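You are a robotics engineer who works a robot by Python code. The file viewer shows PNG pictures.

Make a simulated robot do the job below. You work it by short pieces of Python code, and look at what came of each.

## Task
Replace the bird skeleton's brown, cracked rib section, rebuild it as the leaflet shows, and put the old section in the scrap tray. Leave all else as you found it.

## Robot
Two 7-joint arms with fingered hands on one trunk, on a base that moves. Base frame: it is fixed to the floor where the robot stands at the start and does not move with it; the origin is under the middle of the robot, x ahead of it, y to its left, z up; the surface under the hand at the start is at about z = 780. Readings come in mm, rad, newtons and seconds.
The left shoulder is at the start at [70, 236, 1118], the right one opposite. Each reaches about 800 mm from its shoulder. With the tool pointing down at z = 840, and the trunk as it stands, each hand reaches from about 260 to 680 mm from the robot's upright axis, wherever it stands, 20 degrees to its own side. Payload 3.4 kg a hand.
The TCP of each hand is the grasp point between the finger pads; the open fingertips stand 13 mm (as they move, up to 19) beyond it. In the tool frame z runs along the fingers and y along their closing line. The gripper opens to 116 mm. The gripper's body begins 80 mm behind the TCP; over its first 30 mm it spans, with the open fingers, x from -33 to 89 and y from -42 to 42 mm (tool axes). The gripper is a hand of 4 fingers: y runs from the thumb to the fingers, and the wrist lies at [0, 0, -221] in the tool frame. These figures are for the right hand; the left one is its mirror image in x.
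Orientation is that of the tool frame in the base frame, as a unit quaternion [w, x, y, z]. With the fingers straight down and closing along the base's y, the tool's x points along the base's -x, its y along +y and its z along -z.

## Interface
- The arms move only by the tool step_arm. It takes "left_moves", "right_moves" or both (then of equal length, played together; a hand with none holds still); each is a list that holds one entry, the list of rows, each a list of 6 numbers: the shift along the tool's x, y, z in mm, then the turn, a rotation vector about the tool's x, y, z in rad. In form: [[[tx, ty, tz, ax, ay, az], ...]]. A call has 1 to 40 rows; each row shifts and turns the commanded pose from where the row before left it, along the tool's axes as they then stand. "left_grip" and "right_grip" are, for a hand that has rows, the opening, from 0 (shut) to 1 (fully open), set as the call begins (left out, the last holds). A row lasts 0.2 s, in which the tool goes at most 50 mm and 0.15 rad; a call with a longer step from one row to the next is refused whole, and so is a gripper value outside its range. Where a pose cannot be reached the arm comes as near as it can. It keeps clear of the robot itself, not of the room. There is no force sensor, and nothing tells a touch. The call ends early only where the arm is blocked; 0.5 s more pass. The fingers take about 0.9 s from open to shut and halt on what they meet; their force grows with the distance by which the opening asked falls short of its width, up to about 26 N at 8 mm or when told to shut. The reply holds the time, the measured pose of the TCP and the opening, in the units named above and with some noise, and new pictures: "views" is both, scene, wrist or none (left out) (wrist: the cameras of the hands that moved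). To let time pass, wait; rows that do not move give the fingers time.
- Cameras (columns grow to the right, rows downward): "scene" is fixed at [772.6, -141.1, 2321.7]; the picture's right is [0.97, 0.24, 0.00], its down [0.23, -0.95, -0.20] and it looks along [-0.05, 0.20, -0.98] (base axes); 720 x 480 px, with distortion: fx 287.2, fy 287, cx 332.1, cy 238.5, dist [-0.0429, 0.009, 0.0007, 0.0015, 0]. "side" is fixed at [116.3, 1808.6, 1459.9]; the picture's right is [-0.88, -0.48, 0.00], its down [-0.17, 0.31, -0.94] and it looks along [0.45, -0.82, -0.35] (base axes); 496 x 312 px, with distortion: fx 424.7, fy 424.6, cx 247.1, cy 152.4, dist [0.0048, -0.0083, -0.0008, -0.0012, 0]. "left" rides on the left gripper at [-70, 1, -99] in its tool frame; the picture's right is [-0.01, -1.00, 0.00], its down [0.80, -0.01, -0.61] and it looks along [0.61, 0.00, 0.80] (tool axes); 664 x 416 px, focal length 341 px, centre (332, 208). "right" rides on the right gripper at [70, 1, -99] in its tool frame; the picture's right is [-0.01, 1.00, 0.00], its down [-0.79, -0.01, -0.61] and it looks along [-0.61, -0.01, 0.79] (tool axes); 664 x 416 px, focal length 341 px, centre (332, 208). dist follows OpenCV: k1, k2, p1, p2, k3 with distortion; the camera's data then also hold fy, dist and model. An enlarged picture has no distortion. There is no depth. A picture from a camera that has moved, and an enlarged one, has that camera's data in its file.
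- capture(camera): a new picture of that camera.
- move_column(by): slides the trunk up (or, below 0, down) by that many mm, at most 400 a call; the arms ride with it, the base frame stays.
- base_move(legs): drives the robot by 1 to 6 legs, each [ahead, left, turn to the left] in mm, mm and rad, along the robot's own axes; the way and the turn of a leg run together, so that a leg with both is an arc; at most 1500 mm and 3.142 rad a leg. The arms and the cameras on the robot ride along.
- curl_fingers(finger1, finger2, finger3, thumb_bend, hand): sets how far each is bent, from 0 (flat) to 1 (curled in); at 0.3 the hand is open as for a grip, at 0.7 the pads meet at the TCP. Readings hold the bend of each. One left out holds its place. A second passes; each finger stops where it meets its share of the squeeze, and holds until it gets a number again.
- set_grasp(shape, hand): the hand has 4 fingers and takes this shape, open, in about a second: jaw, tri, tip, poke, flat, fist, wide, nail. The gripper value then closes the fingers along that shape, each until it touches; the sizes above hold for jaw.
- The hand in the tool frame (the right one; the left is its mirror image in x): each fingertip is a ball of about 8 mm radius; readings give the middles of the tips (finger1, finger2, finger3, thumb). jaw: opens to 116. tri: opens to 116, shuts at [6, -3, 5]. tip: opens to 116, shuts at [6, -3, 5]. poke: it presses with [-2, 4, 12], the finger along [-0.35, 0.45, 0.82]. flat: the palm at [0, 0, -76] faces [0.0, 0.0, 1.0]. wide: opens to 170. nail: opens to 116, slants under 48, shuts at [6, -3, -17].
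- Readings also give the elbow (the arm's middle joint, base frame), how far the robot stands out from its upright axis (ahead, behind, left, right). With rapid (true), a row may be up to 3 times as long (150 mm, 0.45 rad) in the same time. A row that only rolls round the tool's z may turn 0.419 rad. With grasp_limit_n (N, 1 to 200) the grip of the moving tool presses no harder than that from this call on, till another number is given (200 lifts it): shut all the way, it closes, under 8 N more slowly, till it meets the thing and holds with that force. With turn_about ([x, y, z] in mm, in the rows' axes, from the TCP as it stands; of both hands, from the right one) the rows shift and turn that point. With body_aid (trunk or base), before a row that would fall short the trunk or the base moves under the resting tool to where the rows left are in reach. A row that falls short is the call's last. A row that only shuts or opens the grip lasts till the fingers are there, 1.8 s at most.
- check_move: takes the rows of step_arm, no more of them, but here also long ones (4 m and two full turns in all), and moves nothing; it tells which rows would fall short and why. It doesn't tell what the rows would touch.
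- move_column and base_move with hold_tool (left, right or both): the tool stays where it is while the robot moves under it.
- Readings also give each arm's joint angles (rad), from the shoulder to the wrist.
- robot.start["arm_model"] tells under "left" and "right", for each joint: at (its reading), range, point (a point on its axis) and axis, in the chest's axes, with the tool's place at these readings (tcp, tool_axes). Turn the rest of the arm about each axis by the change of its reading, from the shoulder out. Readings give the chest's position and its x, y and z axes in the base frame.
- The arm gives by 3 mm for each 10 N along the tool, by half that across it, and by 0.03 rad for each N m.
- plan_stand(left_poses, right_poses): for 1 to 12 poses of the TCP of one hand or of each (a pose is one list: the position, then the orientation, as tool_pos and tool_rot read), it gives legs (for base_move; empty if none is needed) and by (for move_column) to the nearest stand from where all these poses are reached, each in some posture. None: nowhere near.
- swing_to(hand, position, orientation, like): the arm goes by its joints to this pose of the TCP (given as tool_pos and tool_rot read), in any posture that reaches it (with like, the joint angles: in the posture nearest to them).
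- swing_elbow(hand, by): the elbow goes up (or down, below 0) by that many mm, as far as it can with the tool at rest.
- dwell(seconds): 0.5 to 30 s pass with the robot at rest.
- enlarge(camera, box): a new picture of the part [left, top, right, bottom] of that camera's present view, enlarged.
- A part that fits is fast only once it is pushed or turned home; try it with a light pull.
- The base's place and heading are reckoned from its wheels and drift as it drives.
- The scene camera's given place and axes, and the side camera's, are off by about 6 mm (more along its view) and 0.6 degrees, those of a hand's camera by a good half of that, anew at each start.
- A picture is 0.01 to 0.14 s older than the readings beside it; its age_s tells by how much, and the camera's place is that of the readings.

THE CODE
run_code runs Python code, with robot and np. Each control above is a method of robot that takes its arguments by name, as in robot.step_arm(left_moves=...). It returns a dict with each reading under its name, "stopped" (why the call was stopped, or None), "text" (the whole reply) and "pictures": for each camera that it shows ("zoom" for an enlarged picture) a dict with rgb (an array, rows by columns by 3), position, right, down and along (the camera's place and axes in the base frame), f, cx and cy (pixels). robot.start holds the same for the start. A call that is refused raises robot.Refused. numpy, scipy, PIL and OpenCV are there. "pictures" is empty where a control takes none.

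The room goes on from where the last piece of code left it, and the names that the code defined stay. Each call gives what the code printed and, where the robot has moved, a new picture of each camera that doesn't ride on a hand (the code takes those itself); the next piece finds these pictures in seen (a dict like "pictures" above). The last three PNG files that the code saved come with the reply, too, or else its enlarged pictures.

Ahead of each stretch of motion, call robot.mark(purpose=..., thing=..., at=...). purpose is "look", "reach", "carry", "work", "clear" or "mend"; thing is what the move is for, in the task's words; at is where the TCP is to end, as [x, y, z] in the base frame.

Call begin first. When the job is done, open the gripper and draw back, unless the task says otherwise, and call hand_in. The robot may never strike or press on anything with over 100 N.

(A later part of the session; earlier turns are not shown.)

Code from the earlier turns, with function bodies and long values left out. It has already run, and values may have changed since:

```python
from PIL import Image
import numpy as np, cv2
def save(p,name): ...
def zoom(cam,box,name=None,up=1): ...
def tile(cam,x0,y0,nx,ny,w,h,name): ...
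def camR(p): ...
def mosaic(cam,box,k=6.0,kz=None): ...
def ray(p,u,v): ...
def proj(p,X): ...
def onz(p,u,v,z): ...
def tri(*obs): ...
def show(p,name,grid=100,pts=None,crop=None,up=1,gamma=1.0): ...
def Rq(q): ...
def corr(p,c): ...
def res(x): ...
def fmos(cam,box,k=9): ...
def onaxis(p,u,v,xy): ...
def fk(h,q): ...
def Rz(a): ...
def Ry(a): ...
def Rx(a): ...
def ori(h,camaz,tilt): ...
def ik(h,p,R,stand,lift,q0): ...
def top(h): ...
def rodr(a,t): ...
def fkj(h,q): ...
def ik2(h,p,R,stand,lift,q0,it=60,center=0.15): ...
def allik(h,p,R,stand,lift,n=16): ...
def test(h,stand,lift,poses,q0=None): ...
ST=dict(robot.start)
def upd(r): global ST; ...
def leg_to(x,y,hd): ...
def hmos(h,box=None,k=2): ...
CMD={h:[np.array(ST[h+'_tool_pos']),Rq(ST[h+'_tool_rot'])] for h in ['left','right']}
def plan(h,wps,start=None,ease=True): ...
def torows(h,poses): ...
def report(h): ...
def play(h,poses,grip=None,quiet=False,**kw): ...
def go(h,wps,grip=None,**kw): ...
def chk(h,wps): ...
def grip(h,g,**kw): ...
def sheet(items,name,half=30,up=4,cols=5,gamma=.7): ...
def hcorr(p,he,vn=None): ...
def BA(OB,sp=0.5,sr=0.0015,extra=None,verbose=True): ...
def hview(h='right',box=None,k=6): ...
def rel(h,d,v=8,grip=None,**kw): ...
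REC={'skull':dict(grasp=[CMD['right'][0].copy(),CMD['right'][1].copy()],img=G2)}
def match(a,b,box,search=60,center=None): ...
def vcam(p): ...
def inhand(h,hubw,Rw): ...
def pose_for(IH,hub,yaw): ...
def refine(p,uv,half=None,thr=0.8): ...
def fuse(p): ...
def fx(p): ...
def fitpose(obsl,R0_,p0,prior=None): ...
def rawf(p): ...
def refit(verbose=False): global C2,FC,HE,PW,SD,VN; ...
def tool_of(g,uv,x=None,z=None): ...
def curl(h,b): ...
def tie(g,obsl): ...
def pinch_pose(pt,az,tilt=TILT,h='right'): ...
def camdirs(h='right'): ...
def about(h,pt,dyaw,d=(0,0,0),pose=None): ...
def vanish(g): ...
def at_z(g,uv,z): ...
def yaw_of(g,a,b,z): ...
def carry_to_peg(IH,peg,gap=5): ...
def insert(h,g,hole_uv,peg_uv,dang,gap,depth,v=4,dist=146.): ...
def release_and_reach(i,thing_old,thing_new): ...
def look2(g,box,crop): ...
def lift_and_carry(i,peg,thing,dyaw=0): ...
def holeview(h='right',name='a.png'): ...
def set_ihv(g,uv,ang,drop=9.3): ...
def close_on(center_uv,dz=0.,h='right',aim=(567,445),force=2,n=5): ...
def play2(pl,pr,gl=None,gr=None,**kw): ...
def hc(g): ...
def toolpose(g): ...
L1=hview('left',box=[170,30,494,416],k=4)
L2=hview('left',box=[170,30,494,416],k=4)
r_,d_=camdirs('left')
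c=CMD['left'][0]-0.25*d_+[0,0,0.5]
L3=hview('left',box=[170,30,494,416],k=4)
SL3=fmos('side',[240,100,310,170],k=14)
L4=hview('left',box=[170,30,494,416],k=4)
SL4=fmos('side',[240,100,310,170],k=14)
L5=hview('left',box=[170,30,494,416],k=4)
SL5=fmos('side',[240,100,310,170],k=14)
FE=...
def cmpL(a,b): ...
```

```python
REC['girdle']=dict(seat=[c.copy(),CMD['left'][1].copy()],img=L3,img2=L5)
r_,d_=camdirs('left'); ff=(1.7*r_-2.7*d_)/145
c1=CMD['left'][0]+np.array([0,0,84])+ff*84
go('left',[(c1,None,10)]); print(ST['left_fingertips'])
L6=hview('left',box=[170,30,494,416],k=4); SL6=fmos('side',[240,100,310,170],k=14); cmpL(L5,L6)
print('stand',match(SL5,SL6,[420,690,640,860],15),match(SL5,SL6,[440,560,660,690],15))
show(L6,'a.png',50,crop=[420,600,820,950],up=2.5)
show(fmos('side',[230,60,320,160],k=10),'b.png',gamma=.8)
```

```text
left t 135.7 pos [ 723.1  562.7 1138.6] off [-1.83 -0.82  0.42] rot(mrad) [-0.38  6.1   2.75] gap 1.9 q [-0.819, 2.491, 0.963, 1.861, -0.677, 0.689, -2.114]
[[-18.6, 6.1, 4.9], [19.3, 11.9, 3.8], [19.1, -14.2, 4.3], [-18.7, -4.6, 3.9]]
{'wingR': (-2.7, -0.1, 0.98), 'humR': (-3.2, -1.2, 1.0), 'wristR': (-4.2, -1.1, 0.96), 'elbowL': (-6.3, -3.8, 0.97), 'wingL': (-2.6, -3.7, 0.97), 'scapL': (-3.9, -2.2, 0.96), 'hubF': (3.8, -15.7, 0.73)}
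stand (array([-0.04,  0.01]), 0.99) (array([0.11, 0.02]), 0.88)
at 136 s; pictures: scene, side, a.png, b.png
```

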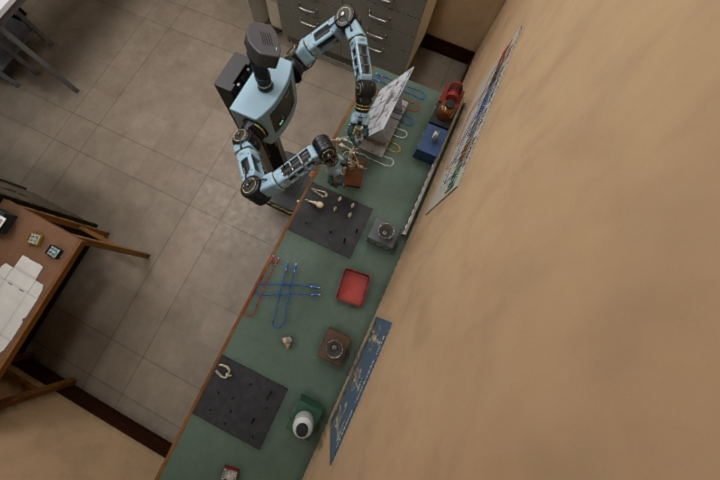

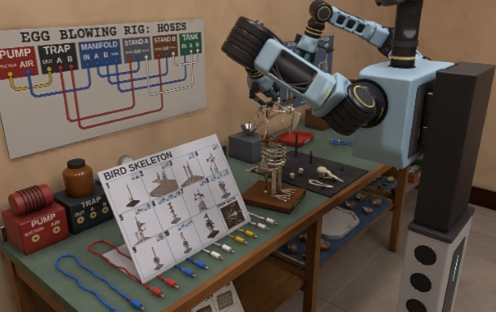

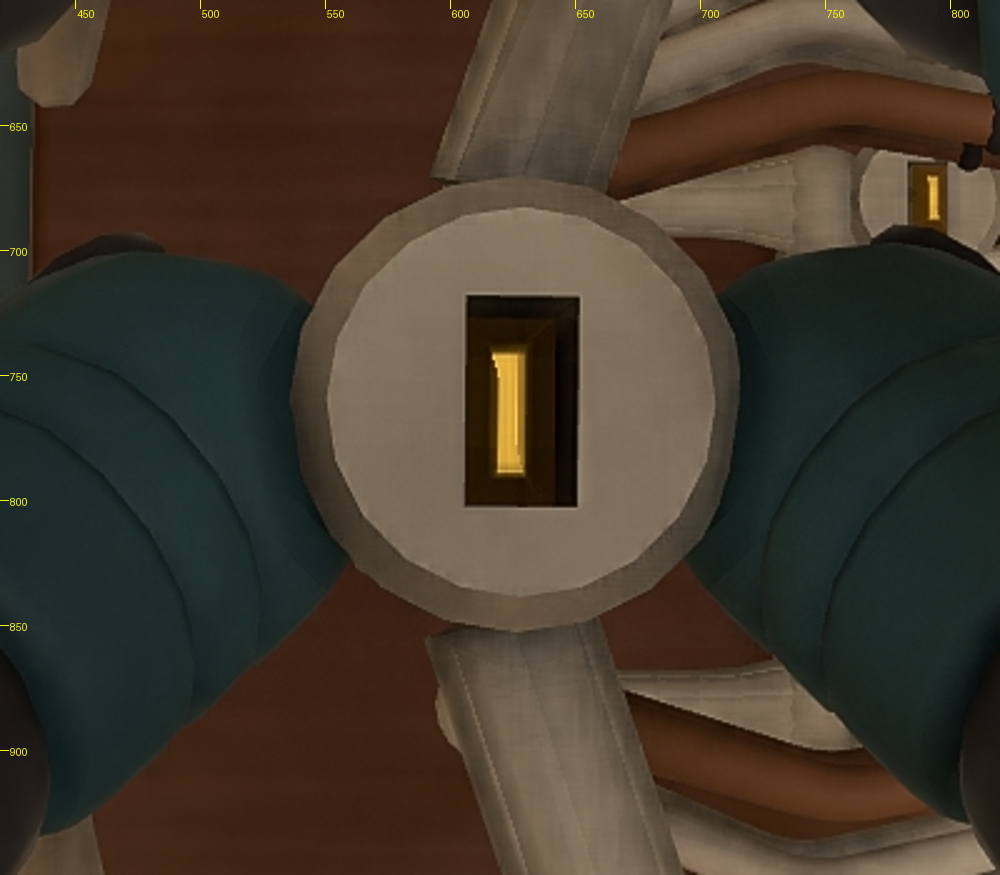

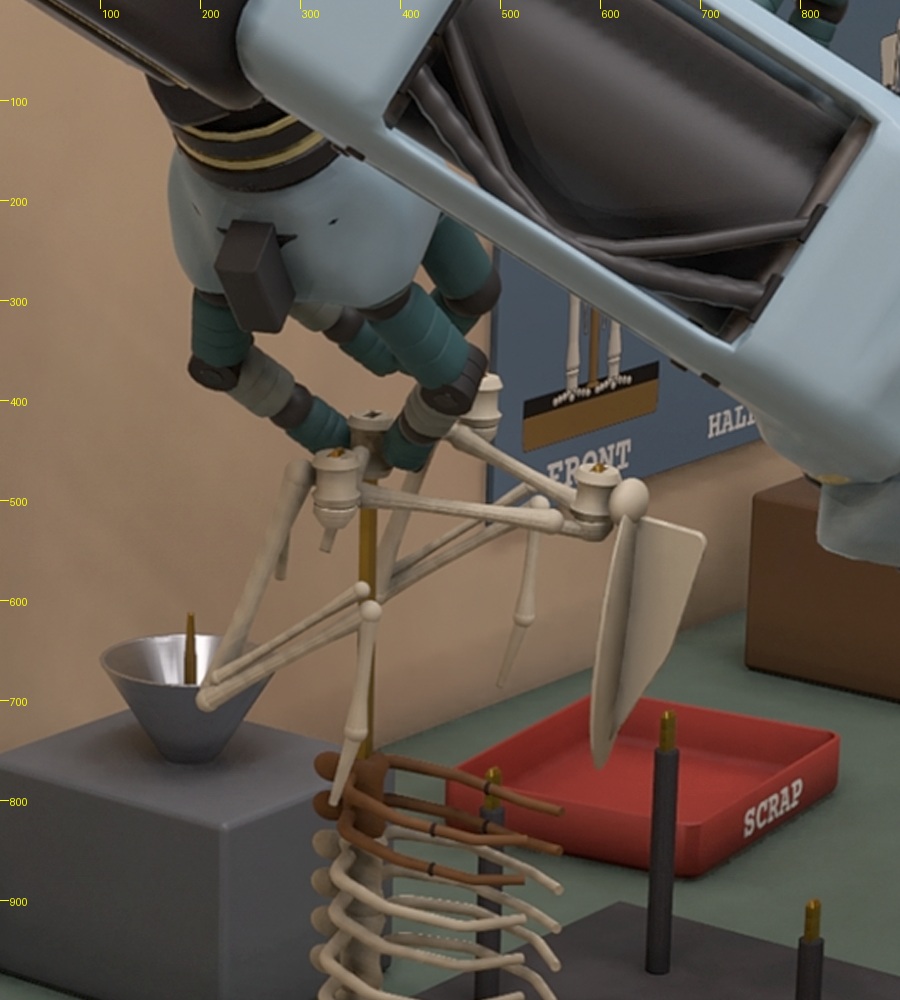

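```python
rel('left',np.array([0,0,21])+ff*21,v=6); print(ST['left_fingertips'])
L7=hview('left',box=[170,30,494,416],k=4); SL7=fmos('side',[240,80,310,150],k=14)
FE['hubF']=[560,670,700,850]; cmpL(L6,L7)
upd(robot.dwell(seconds=4)); print(ST['left_fingertips'])
L8=hview('left',box=[170,30,494,416],k=4); SL8=fmos('side',[240,80,310,150],k=14); cmpL(L7,L8)
for nm,b in [('stern',[660,280,840,480]),('wing',[295,270,375,380]),('elbow',[140,560,210,640])]: print(nm,match(SL7,SL8,b,15))
show(L8,'a.png',50,crop=[420,600,820,950],up=2.5); show(SL8,'b.png',gamma=.8)
```

```text
left t 137.0 pos [ 722.5  561.6 1157.9] off [-2.21 -1.52 -1.28] rot(mrad) [-2.16  4.25  1.94] gap 1.8 q [-0.792, 2.496, 0.988, 1.838, -0.653, 0.735, -2.105]
[[-18.6, 6.1, 4.9], [19.3, 11.9, 3.8], [19.1, -14.2, 4.3], [-18.7, -4.6, 3.9]]
{'wingR': (-7.4, -7.1, 0.94), 'humR': (-8.8, -6.3, 0.99), 'wristR': (-26.3, 3.4, 0.87), 'elbowL': (-19.2, 9.1, 0.93), 'wingL': (18.3, -17.9, 0.94), 'scapL': (-6.0, -10.1, 0.87), 'hubF': (5.4, -15.8, 0.53)}
[[-18.6, 6.1, 4.9], [18.5, 10.5, 3.2], [19.4, -11.9, 4.4], [-18.7, -4.6, 3.9]]
{'wingR': (-13.8, -8.1, 0.8), 'humR': (-9.7, -7.5, 0.98), 'wristR': (-36.9, 18.0, 0.95), 'elbowL': (-36.0, 15.3, 0.83), 'wingL': (19.8, -40.0, 0.77), 'scapL': (-7.3, -26.6, 0.85), 'hubF': (-2.8, -40.0, 0.68)}
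stern (array([-2.56, 15.  ]), 0.81)
wing (array([  7.02, -15.  ]), 0.71)
elbow (array([ 1.06, -6.46]), 0.9)
at 141 s; pictures: scene, side, a.png, b.png
```

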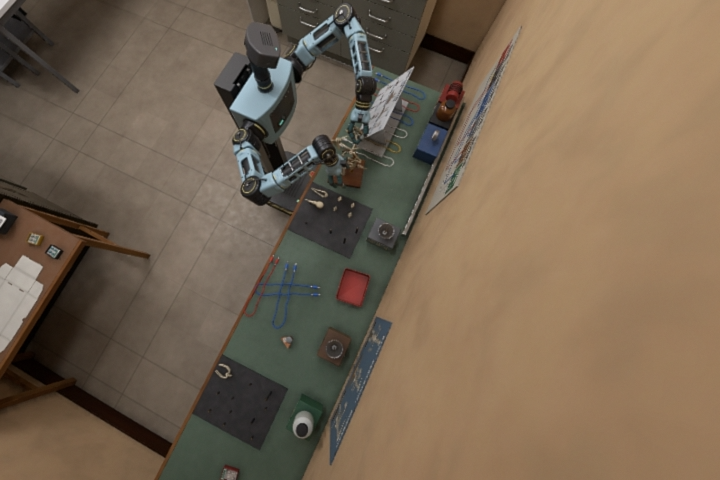

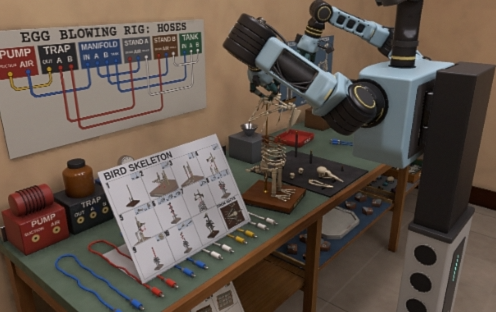

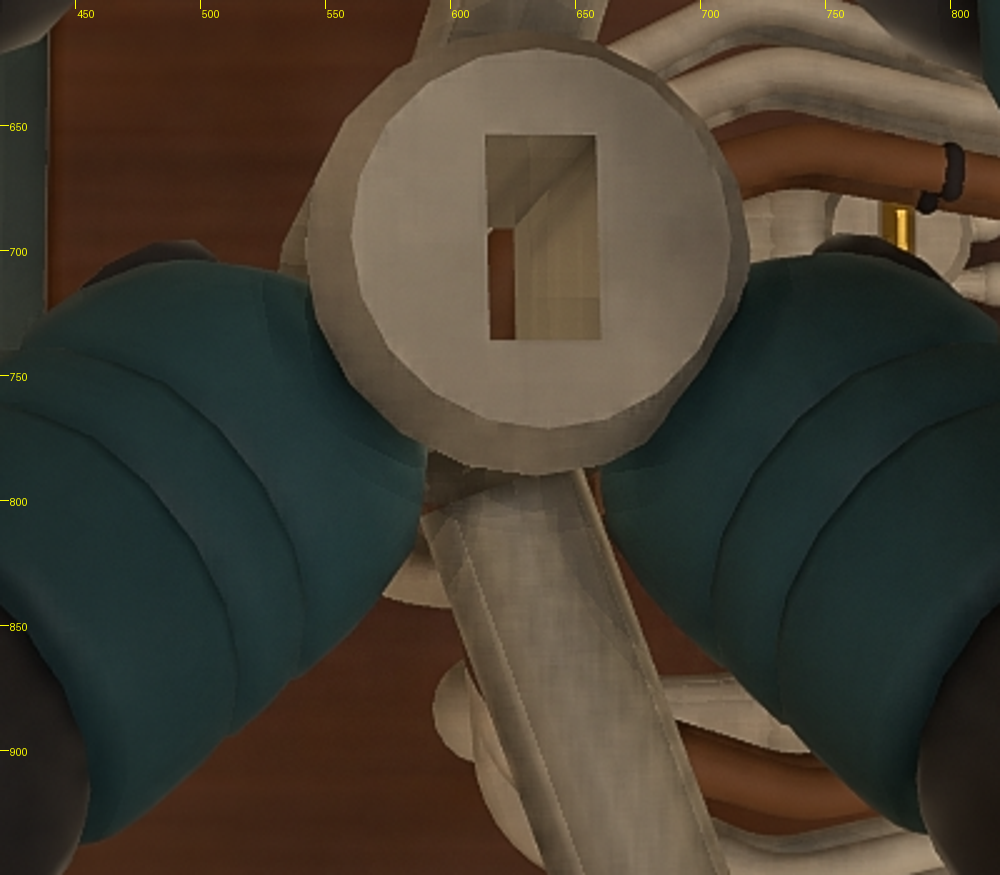

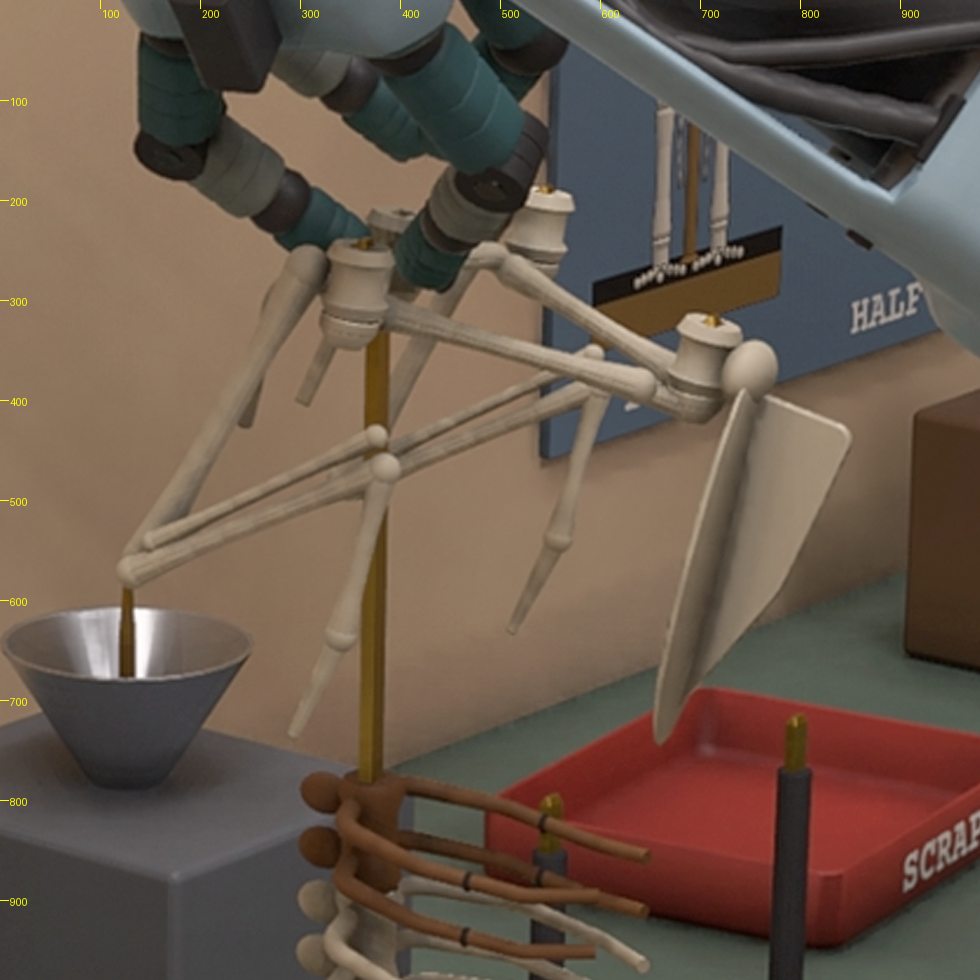

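```python
import os
L9=hview('left',box=[170,30,494,416],k=4)
SL9=fmos('side',[240,80,310,150],k=14)
c=robot.capture(camera='left')
print(c.get('t'), c['text'][:300])
show(L9,'a.png'); show(SL9,'b.png'); show(c['pictures']['left'],'c.png',up=2)
```

```text
None taken
at 141 s; pictures: a.png, b.png, c.png
```

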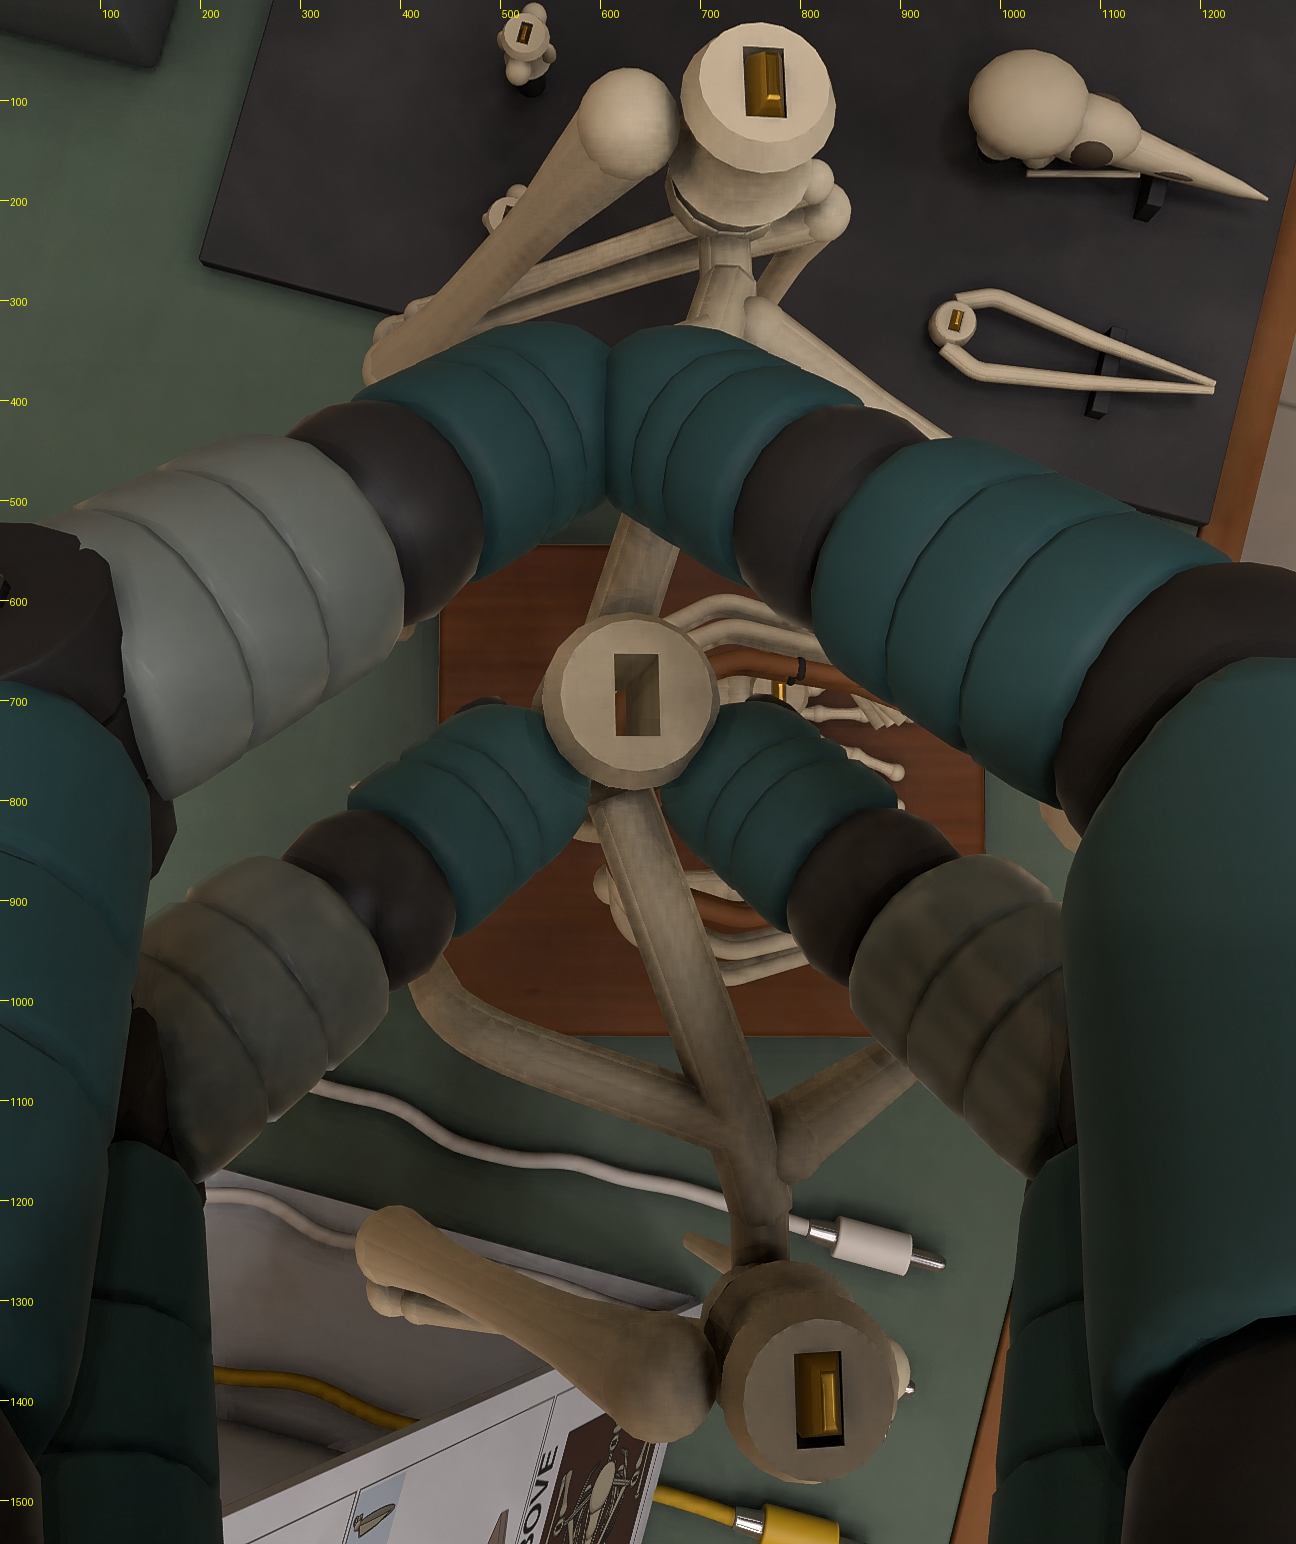

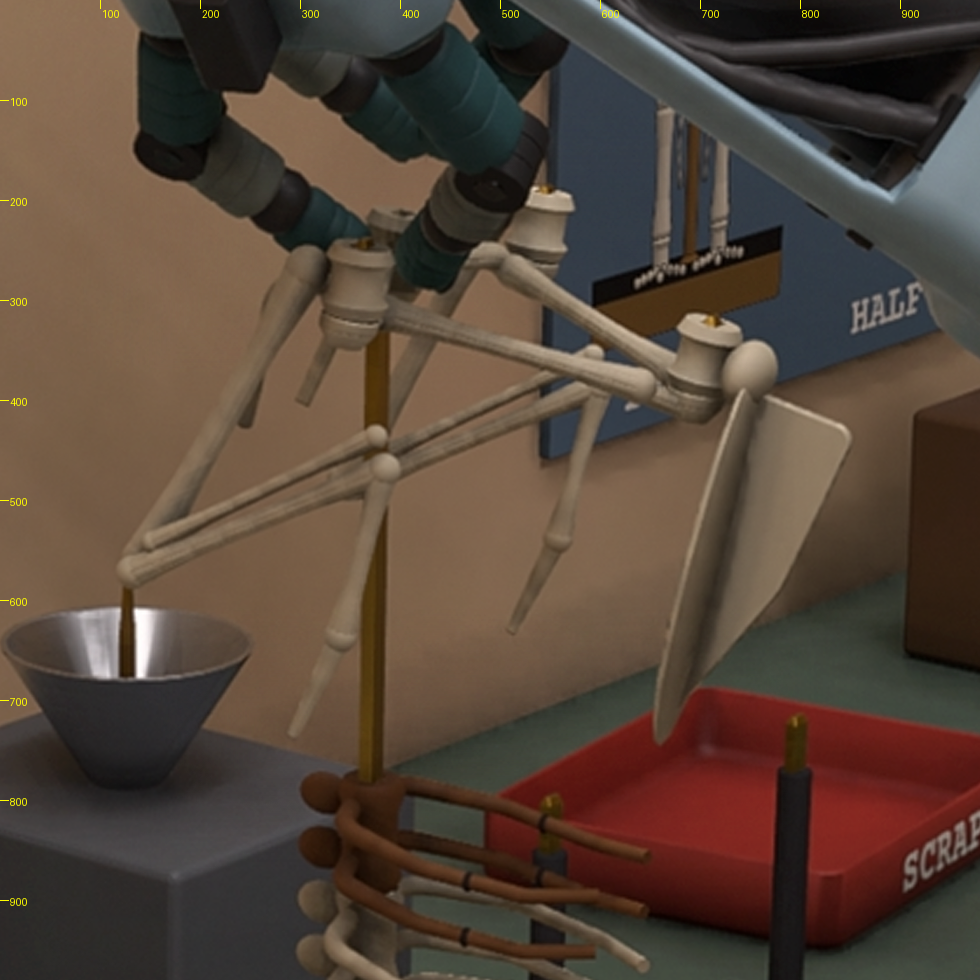

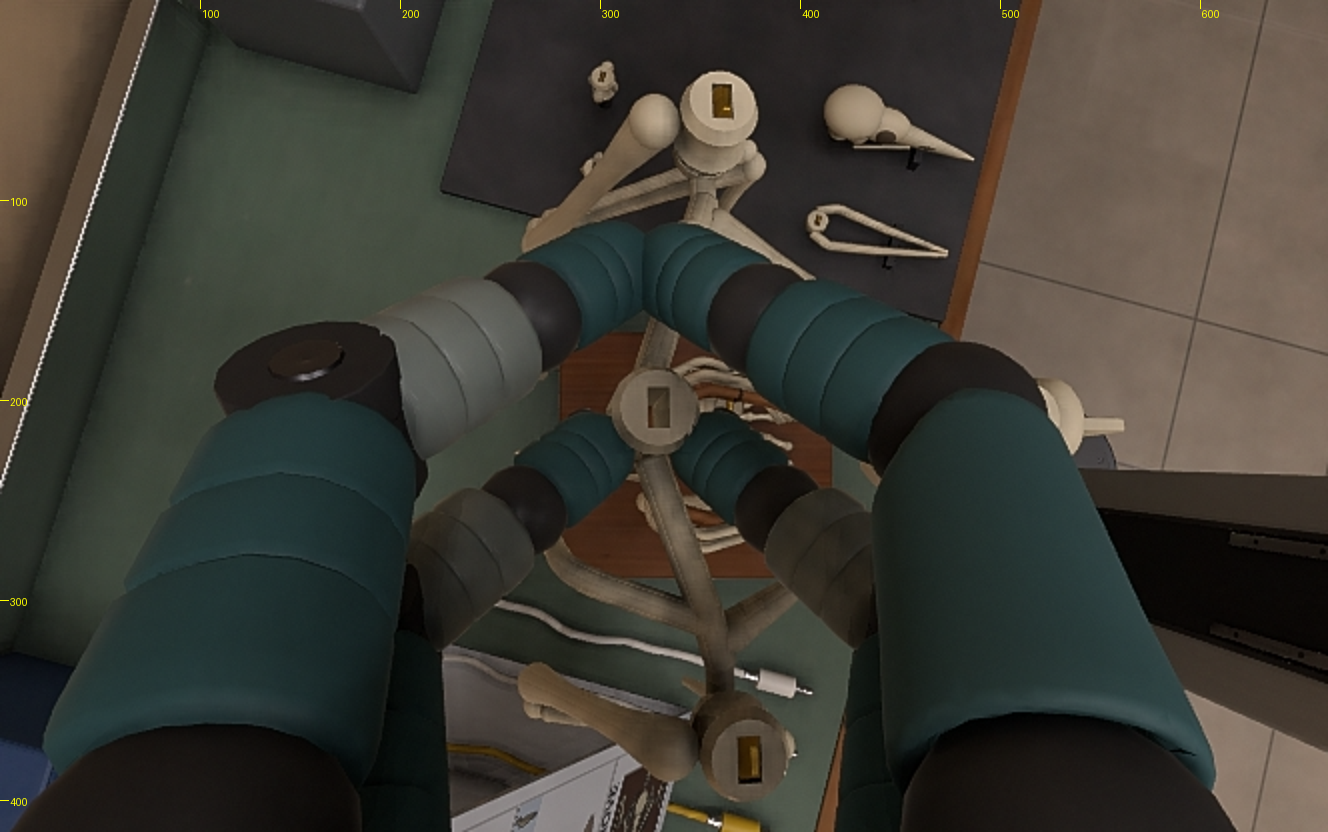

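```python
show(L6,'a.png'); show(L7,'b.png'); show(SL7,'c.png')
for g in (L3,L5,L6,L7,L8,L9):
    print({k:(np.round(v,3) if k!='rgb' and not isinstance(v,(dict,str,type(None),list,tuple)) else (v if k!='rgb' else v.shape)) for k,v in g.items()})
```

```text
{'position': array([ 723.1,  574.3, 1158.5]), 'right': array([-1.  , -0.06,  0.01]), 'down': array([-0.06,  1.  , -0.06]), 'along': array([-0.01, -0.06, -1.  ]), 'f': np.float64(1364.4), 'cx': np.int64(648), 'cy': np.int64(712), 'age_s': np.float64(0.017), 'rgb': (1544, 1296, 3), 'cam': 'left', 'tp': array([ 722.5,  562.7, 1039.5]), 'tR': array([[-0.04,  1.  ,  0.03],
       [ 0.76,  0.05, -0.65],
       [-0.65, -0.01, -0.76]]), 't': np.float64(126.9), 'cp': array([ 725.58,  564.89, 1040.18]), 'cR': array([[-0.04,  1.  ,  0.03],
       [ 0.76,  0.05, -0.65],
       [-0.65,  0.  , -0.76]])}
{'position': array([ 724.4,  574.6, 1173.5]), 'right': array([-1.  , -0.06,  0.01]), 'down': array([-0.06,  1.  , -0.06]), 'along': array([-0.01, -0.06, -1.  ]), 'f': np.float64(1364.4), 'cx': np.int64(648), 'cy': np.int64(712), 'age_s': np.float64(0.021), 'rgb': (1544, 1296, 3), 'cam': 'left', 'tp': array([ 722.9,  563.8, 1054.3]), 'tR': array([[-0.04,  1.  ,  0.03],
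       [ 0.76,  0.05, -0.65],
       [-0.65, -0.01, -0.76]]), 't': np.float64(133.5), 'cp': array([ 725.83,  565.14, 1054.18]), 'cR': array([[-0.04,  1.  ,  0.03],
       [ 0.76,  0.05, -0.65],
       [-0.65,  0.  , -0.76]])}
{'position': array([ 723.9,  575.8, 1257.5]), 'right': array([-1.  , -0.06,  0.01]), 'down': array([-0.06,  1.  , -0.06]), 'along': array([-0.01, -0.06, -1.  ]), 'f': np.float64(1364.4), 'cx': np.int64(648), 'cy': np.int64(712), 'age_s': np.float64(0.045), 'rgb': (1544, 1296, 3), 'cam': 'left', 'tp': array([ 723.1,  562.7, 1138.6]), 'tR': array([[-0.04,  1.  ,  0.03],
       [ 0.76,  0.05, -0.65],
       [-0.65, -0.01, -0.76]]), 't': np.float64(135.7), 'cp': array([ 724.93,  563.52, 1138.18]), 'cR': array([[-0.04,  1.  ,  0.03],
       [ 0.76,  0.05, -0.65],
       [-0.65,  0.  , -0.76]])}
{'position': array([ 723.7,  572.6, 1279.6]), 'right': array([-1.  , -0.06,  0.01]), 'down': array([-0.06,  1.  , -0.06]), 'along': array([-0.01, -0.06, -1.  ]), 'f': np.float64(1364.4), 'cx': np.int64(648), 'cy': np.int64(712), 'age_s': np.float64(0.026), 'rgb': (1544, 1296, 3), 'cam': 'left', 'tp': array([ 722.5,  561.6, 1157.9]), 'tR': array([[-0.04,  1.  ,  0.03],
       [ 0.76,  0.05, -0.65],
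       [-0.65, -0.  , -0.76]]), 't': np.float64(137.0), 'cp': array([ 724.71,  563.12, 1159.18]), 'cR': array([[-0.04,  1.  ,  0.03],
       [ 0.76,  0.05, -0.65],
       [-0.65,  0.  , -0.76]])}
{'position': array([ 723.7,  572.7, 1279.6]), 'right': array([-1.  , -0.06,  0.01]), 'down': array([-0.06,  1.  , -0.06]), 'along': array([-0.01, -0.06, -1.  ]), 'f': np.float64(1364.4), 'cx': np.int64(648), 'cy': np.int64(712), 'age_s': np.float64(0.023), 'rgb': (1544, 1296, 3), 'cam': 'left', 'tp': array([ 722.6,  562. , 1158.3]), 'tR': array([[-0.04,  1.  ,  0.03],
       [ 0.76,  0.05, -0.65],
       [-0.65, -0.  , -0.76]]), 't': np.float64(141.2), 'cp': array([ 724.71,  563.12, 1159.18]), 'cR': array([[-0.04,  1.  ,  0.03],
       [ 0.76,  0.05, -0.65],
       [-0.65,  0.  , -0.76]])}
{'position': array([ 723.7,  572.7, 1279.6]), 'right': array([-1.  , -0.06,  0.01]), 'down': array([-0.06,  1.  , -0.06]), 'along': array([-0.01, -0.06, -1.  ]), 'f': np.float64(1364.4), 'cx': np.int64(648), 'cy': np.int64(712), 'age_s': np.float64(0.023), 'rgb': (1544, 1296, 3), 'cam': 'left', 'tp': array([ 722.6,  562. , 1158.3]), 'tR': array([[-0.04,  1.  ,  0.03],
       [ 0.76,  0.05, -0.65],
       [-0.65, -0.  , -0.76]]), 't': np.float64(141.2), 'cp': array([ 724.71,  563.12, 1159.18]), 'cR': array([[-0.04,  1.  ,  0.03],
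       [ 0.76,  0.05, -0.65],
       [-0.65,  0.  , -0.76]])}
at 141 s; pictures: a.png, b.png, c.png
```

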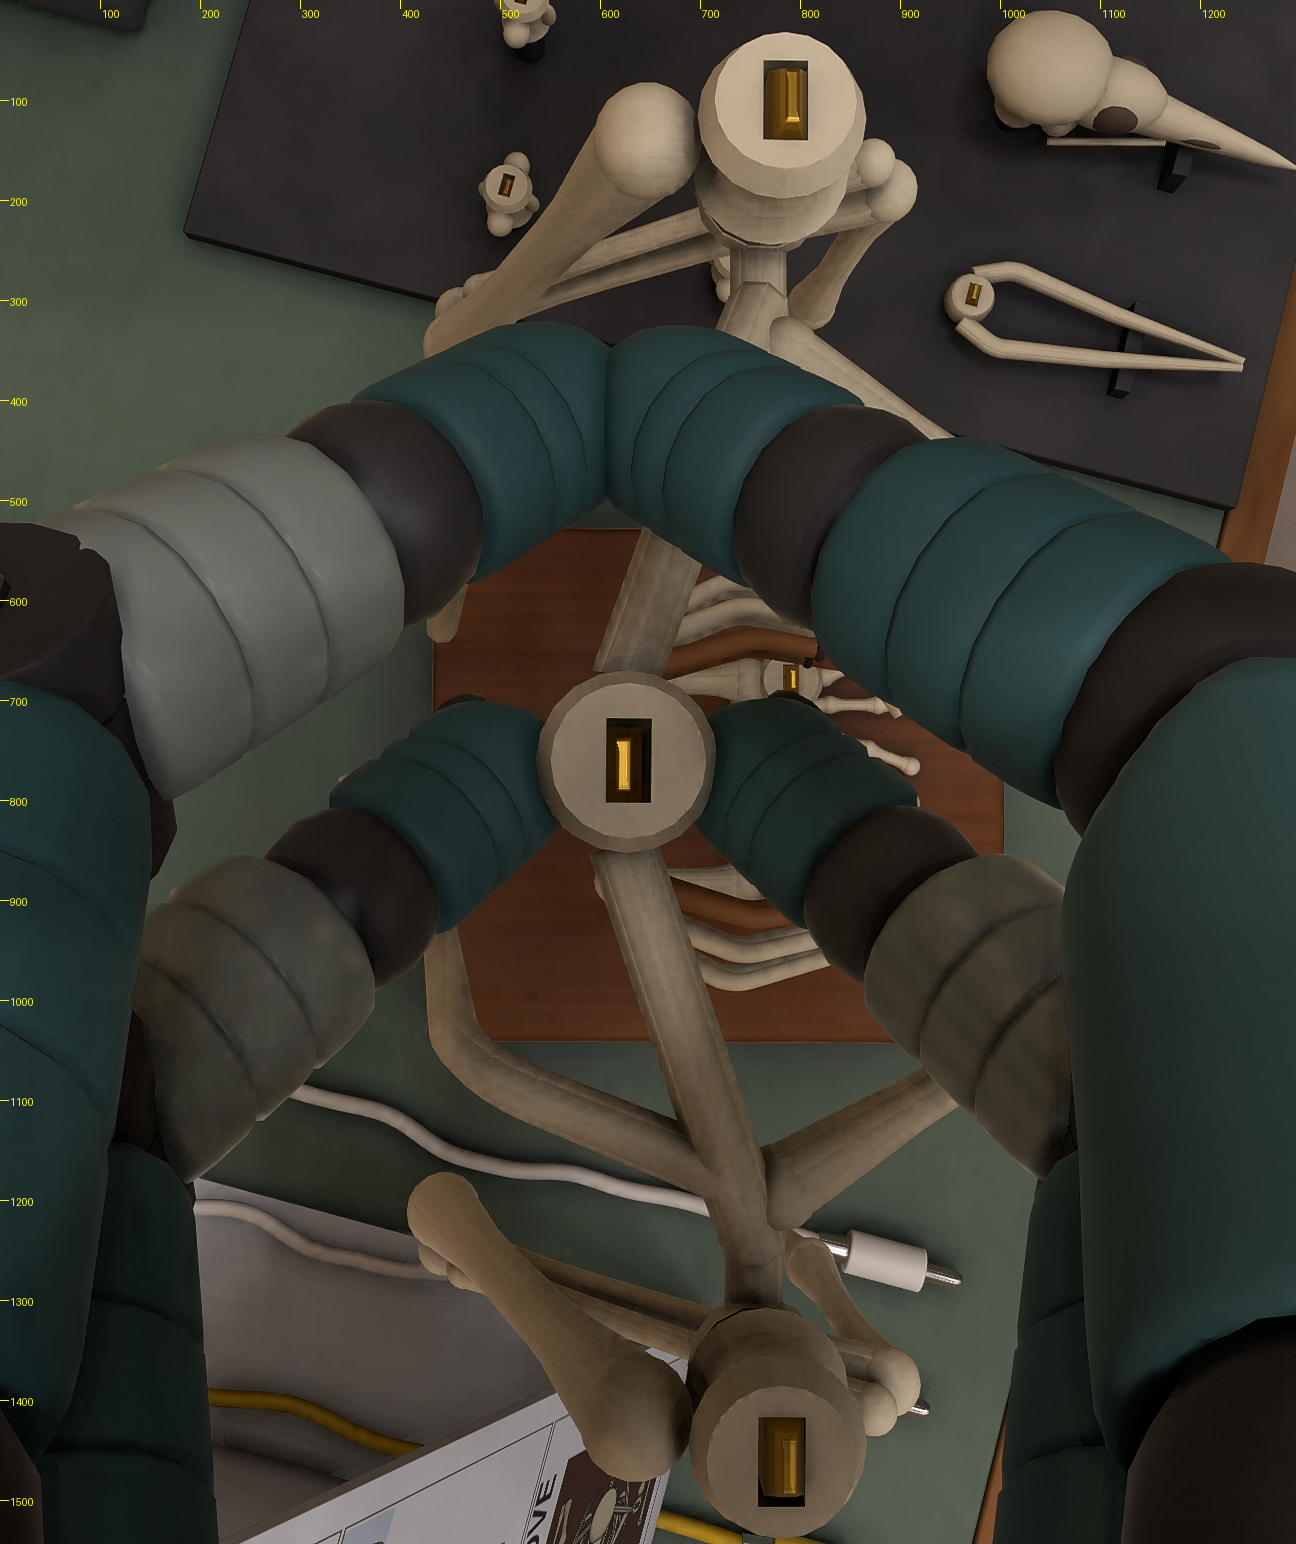

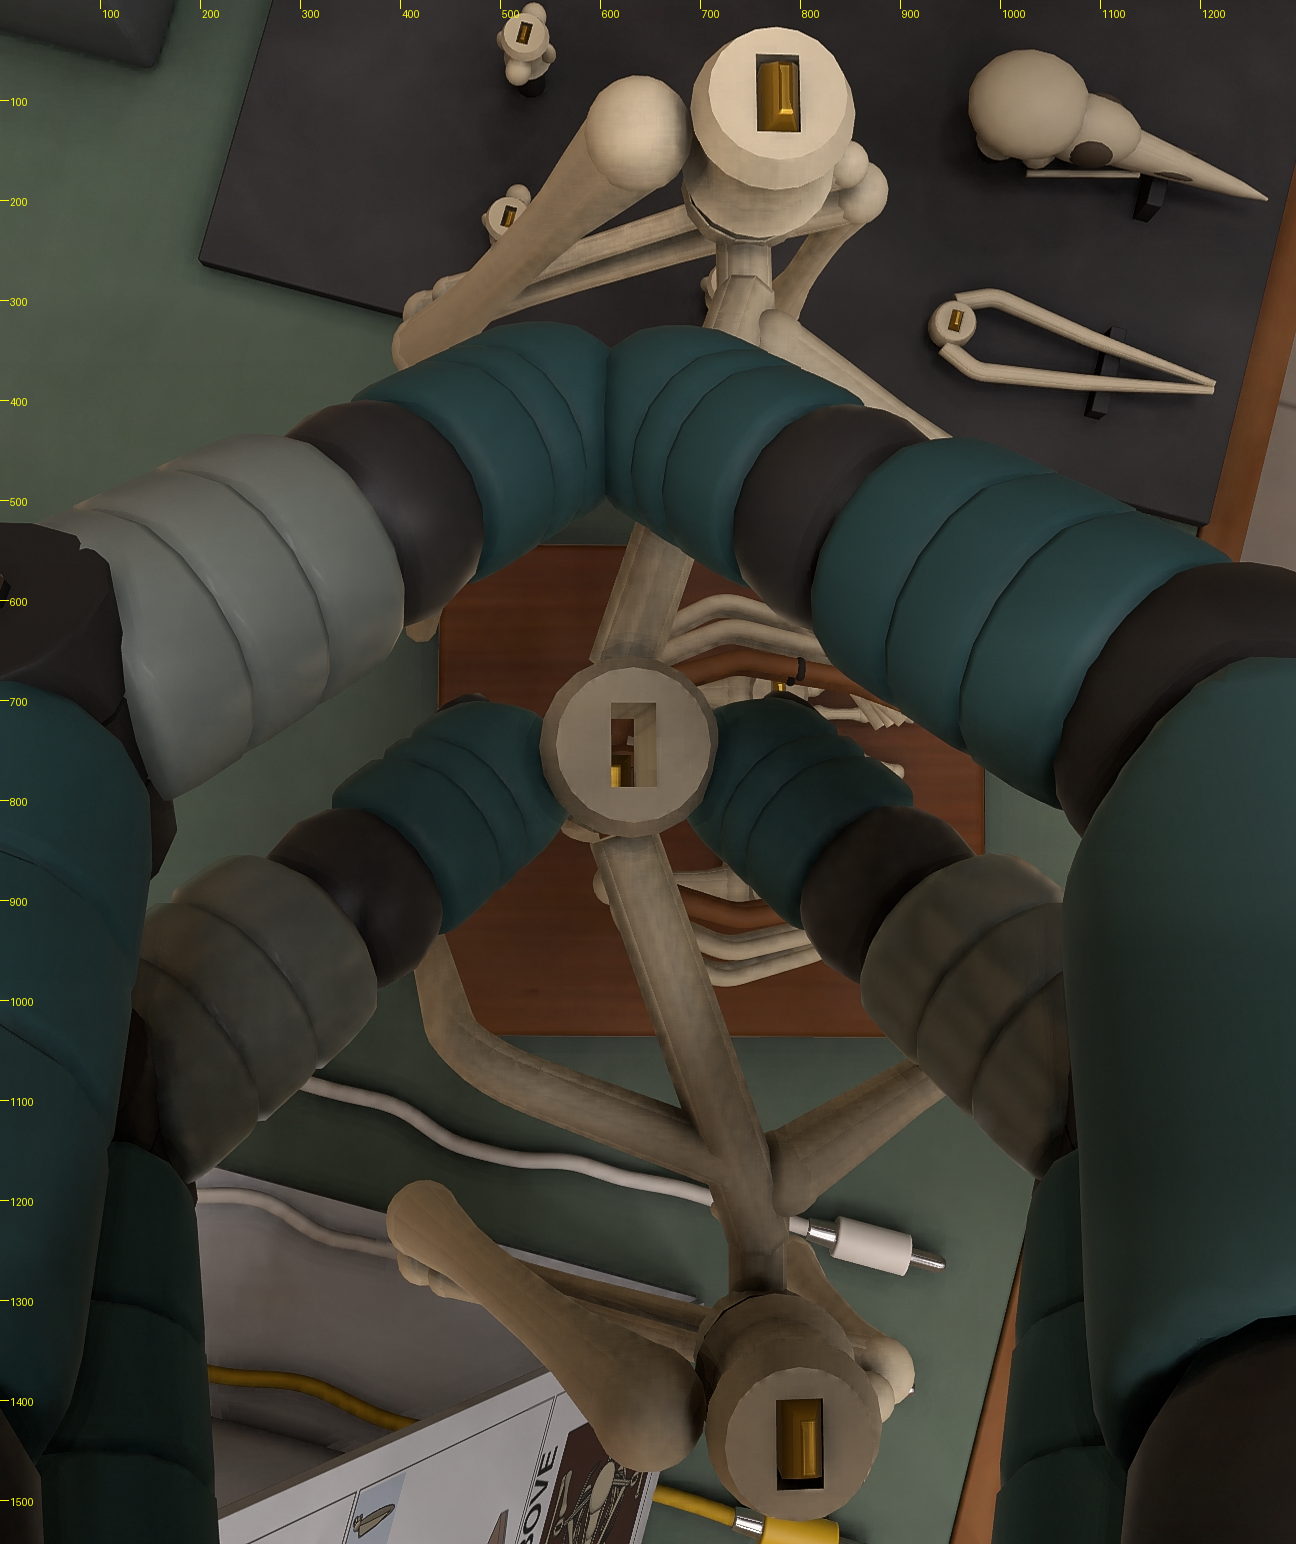

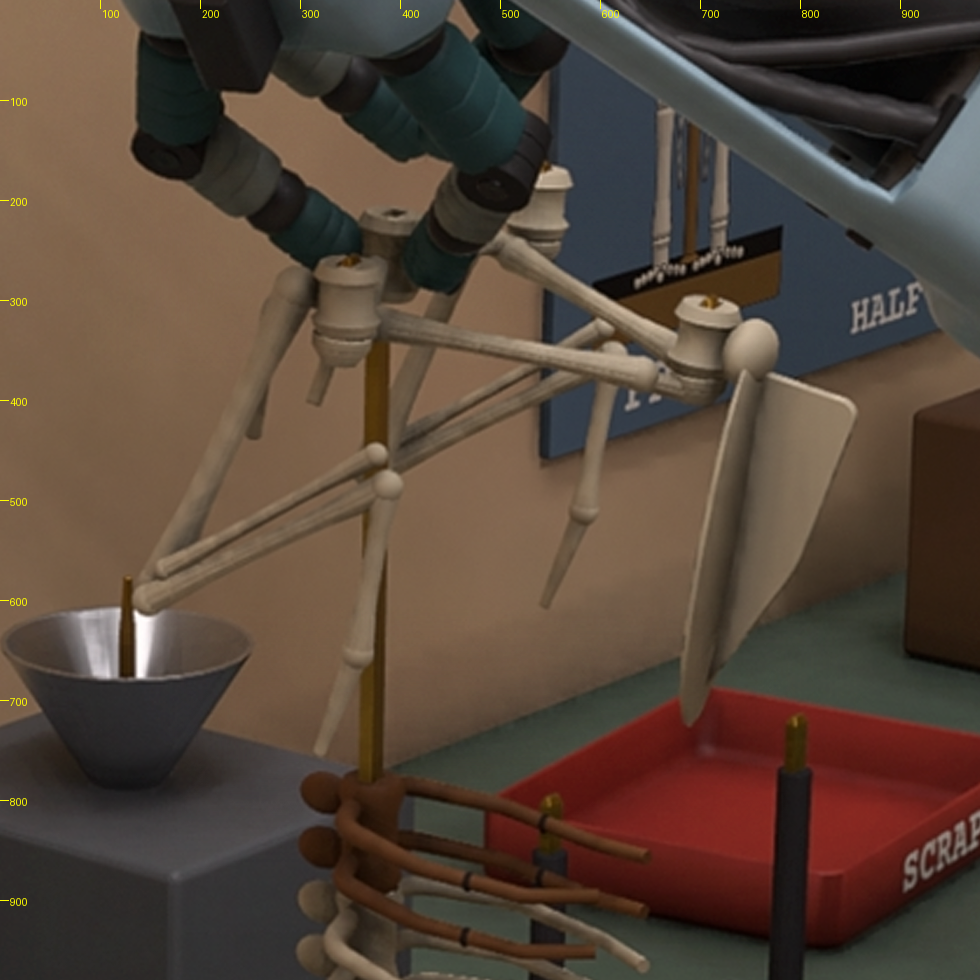

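```python
from PIL import Image, ImageDraw
def tiles(items,name,half=60,up=4,cols=3,gamma=0.6,step=20):
    W=2*half*up; rows=(len(items)+cols-1)//cols
    im=Image.new('RGB',(W*cols,W*rows))
    for i,(g,u,v,lab) in enumerate(items):
        a=(255*(g['rgb']/255.)**gamma).astype(np.uint8)
        t=Image.fromarray(a).crop((u-half,v-half,u+half,v+half)).resize((W,W),Image.BICUBIC)
        d=ImageDraw.Draw(t)
        for x in range((u-half)//step*step+step,u+half,step):
            X=(x-(u-half))*up; d.line([(X,0),(X,8)],fill=(255,255,0)); d.text((X+2,8),str(x),fill=(255,255,0))
        for y in range((v-half)//step*step+step,v+half,step):
            Y=(y-(v-half))*up; d.line([(0,Y),(8,Y)],fill=(255,255,0)); d.text((10,Y-5),str(y),fill=(255,255,0))
        d.text((W-70,W-14),lab,fill=(0,255,255))
        im.paste(t,((i%cols)*W,(i//cols)*W))
    im.save(name)
tiles([(L6,630,760,'L6'),(L7,630,745,'L7'),(L9,635,695,'L9'),(L6,785,100,'L6'),(L7,780,95,'L7'),(L9,765,85,'L9'),(L6,785,1460,'L6'),(L7,800,1445,'L7'),(L9,820,1400,'L9')],'a.png')
tiles([(SL7,370,250,'S7'),(SL7,545,190,'S7'),(SL7,710,320,'S7'),(SL9,370,250,'S9'),(SL9,545,190,'S9'),(SL9,710,320,'S9')],'b.png')
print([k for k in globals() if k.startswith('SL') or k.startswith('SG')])
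```

```text
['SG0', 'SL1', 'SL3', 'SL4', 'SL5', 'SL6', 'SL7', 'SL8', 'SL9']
at 141 s; pictures: a.png, b.png
```

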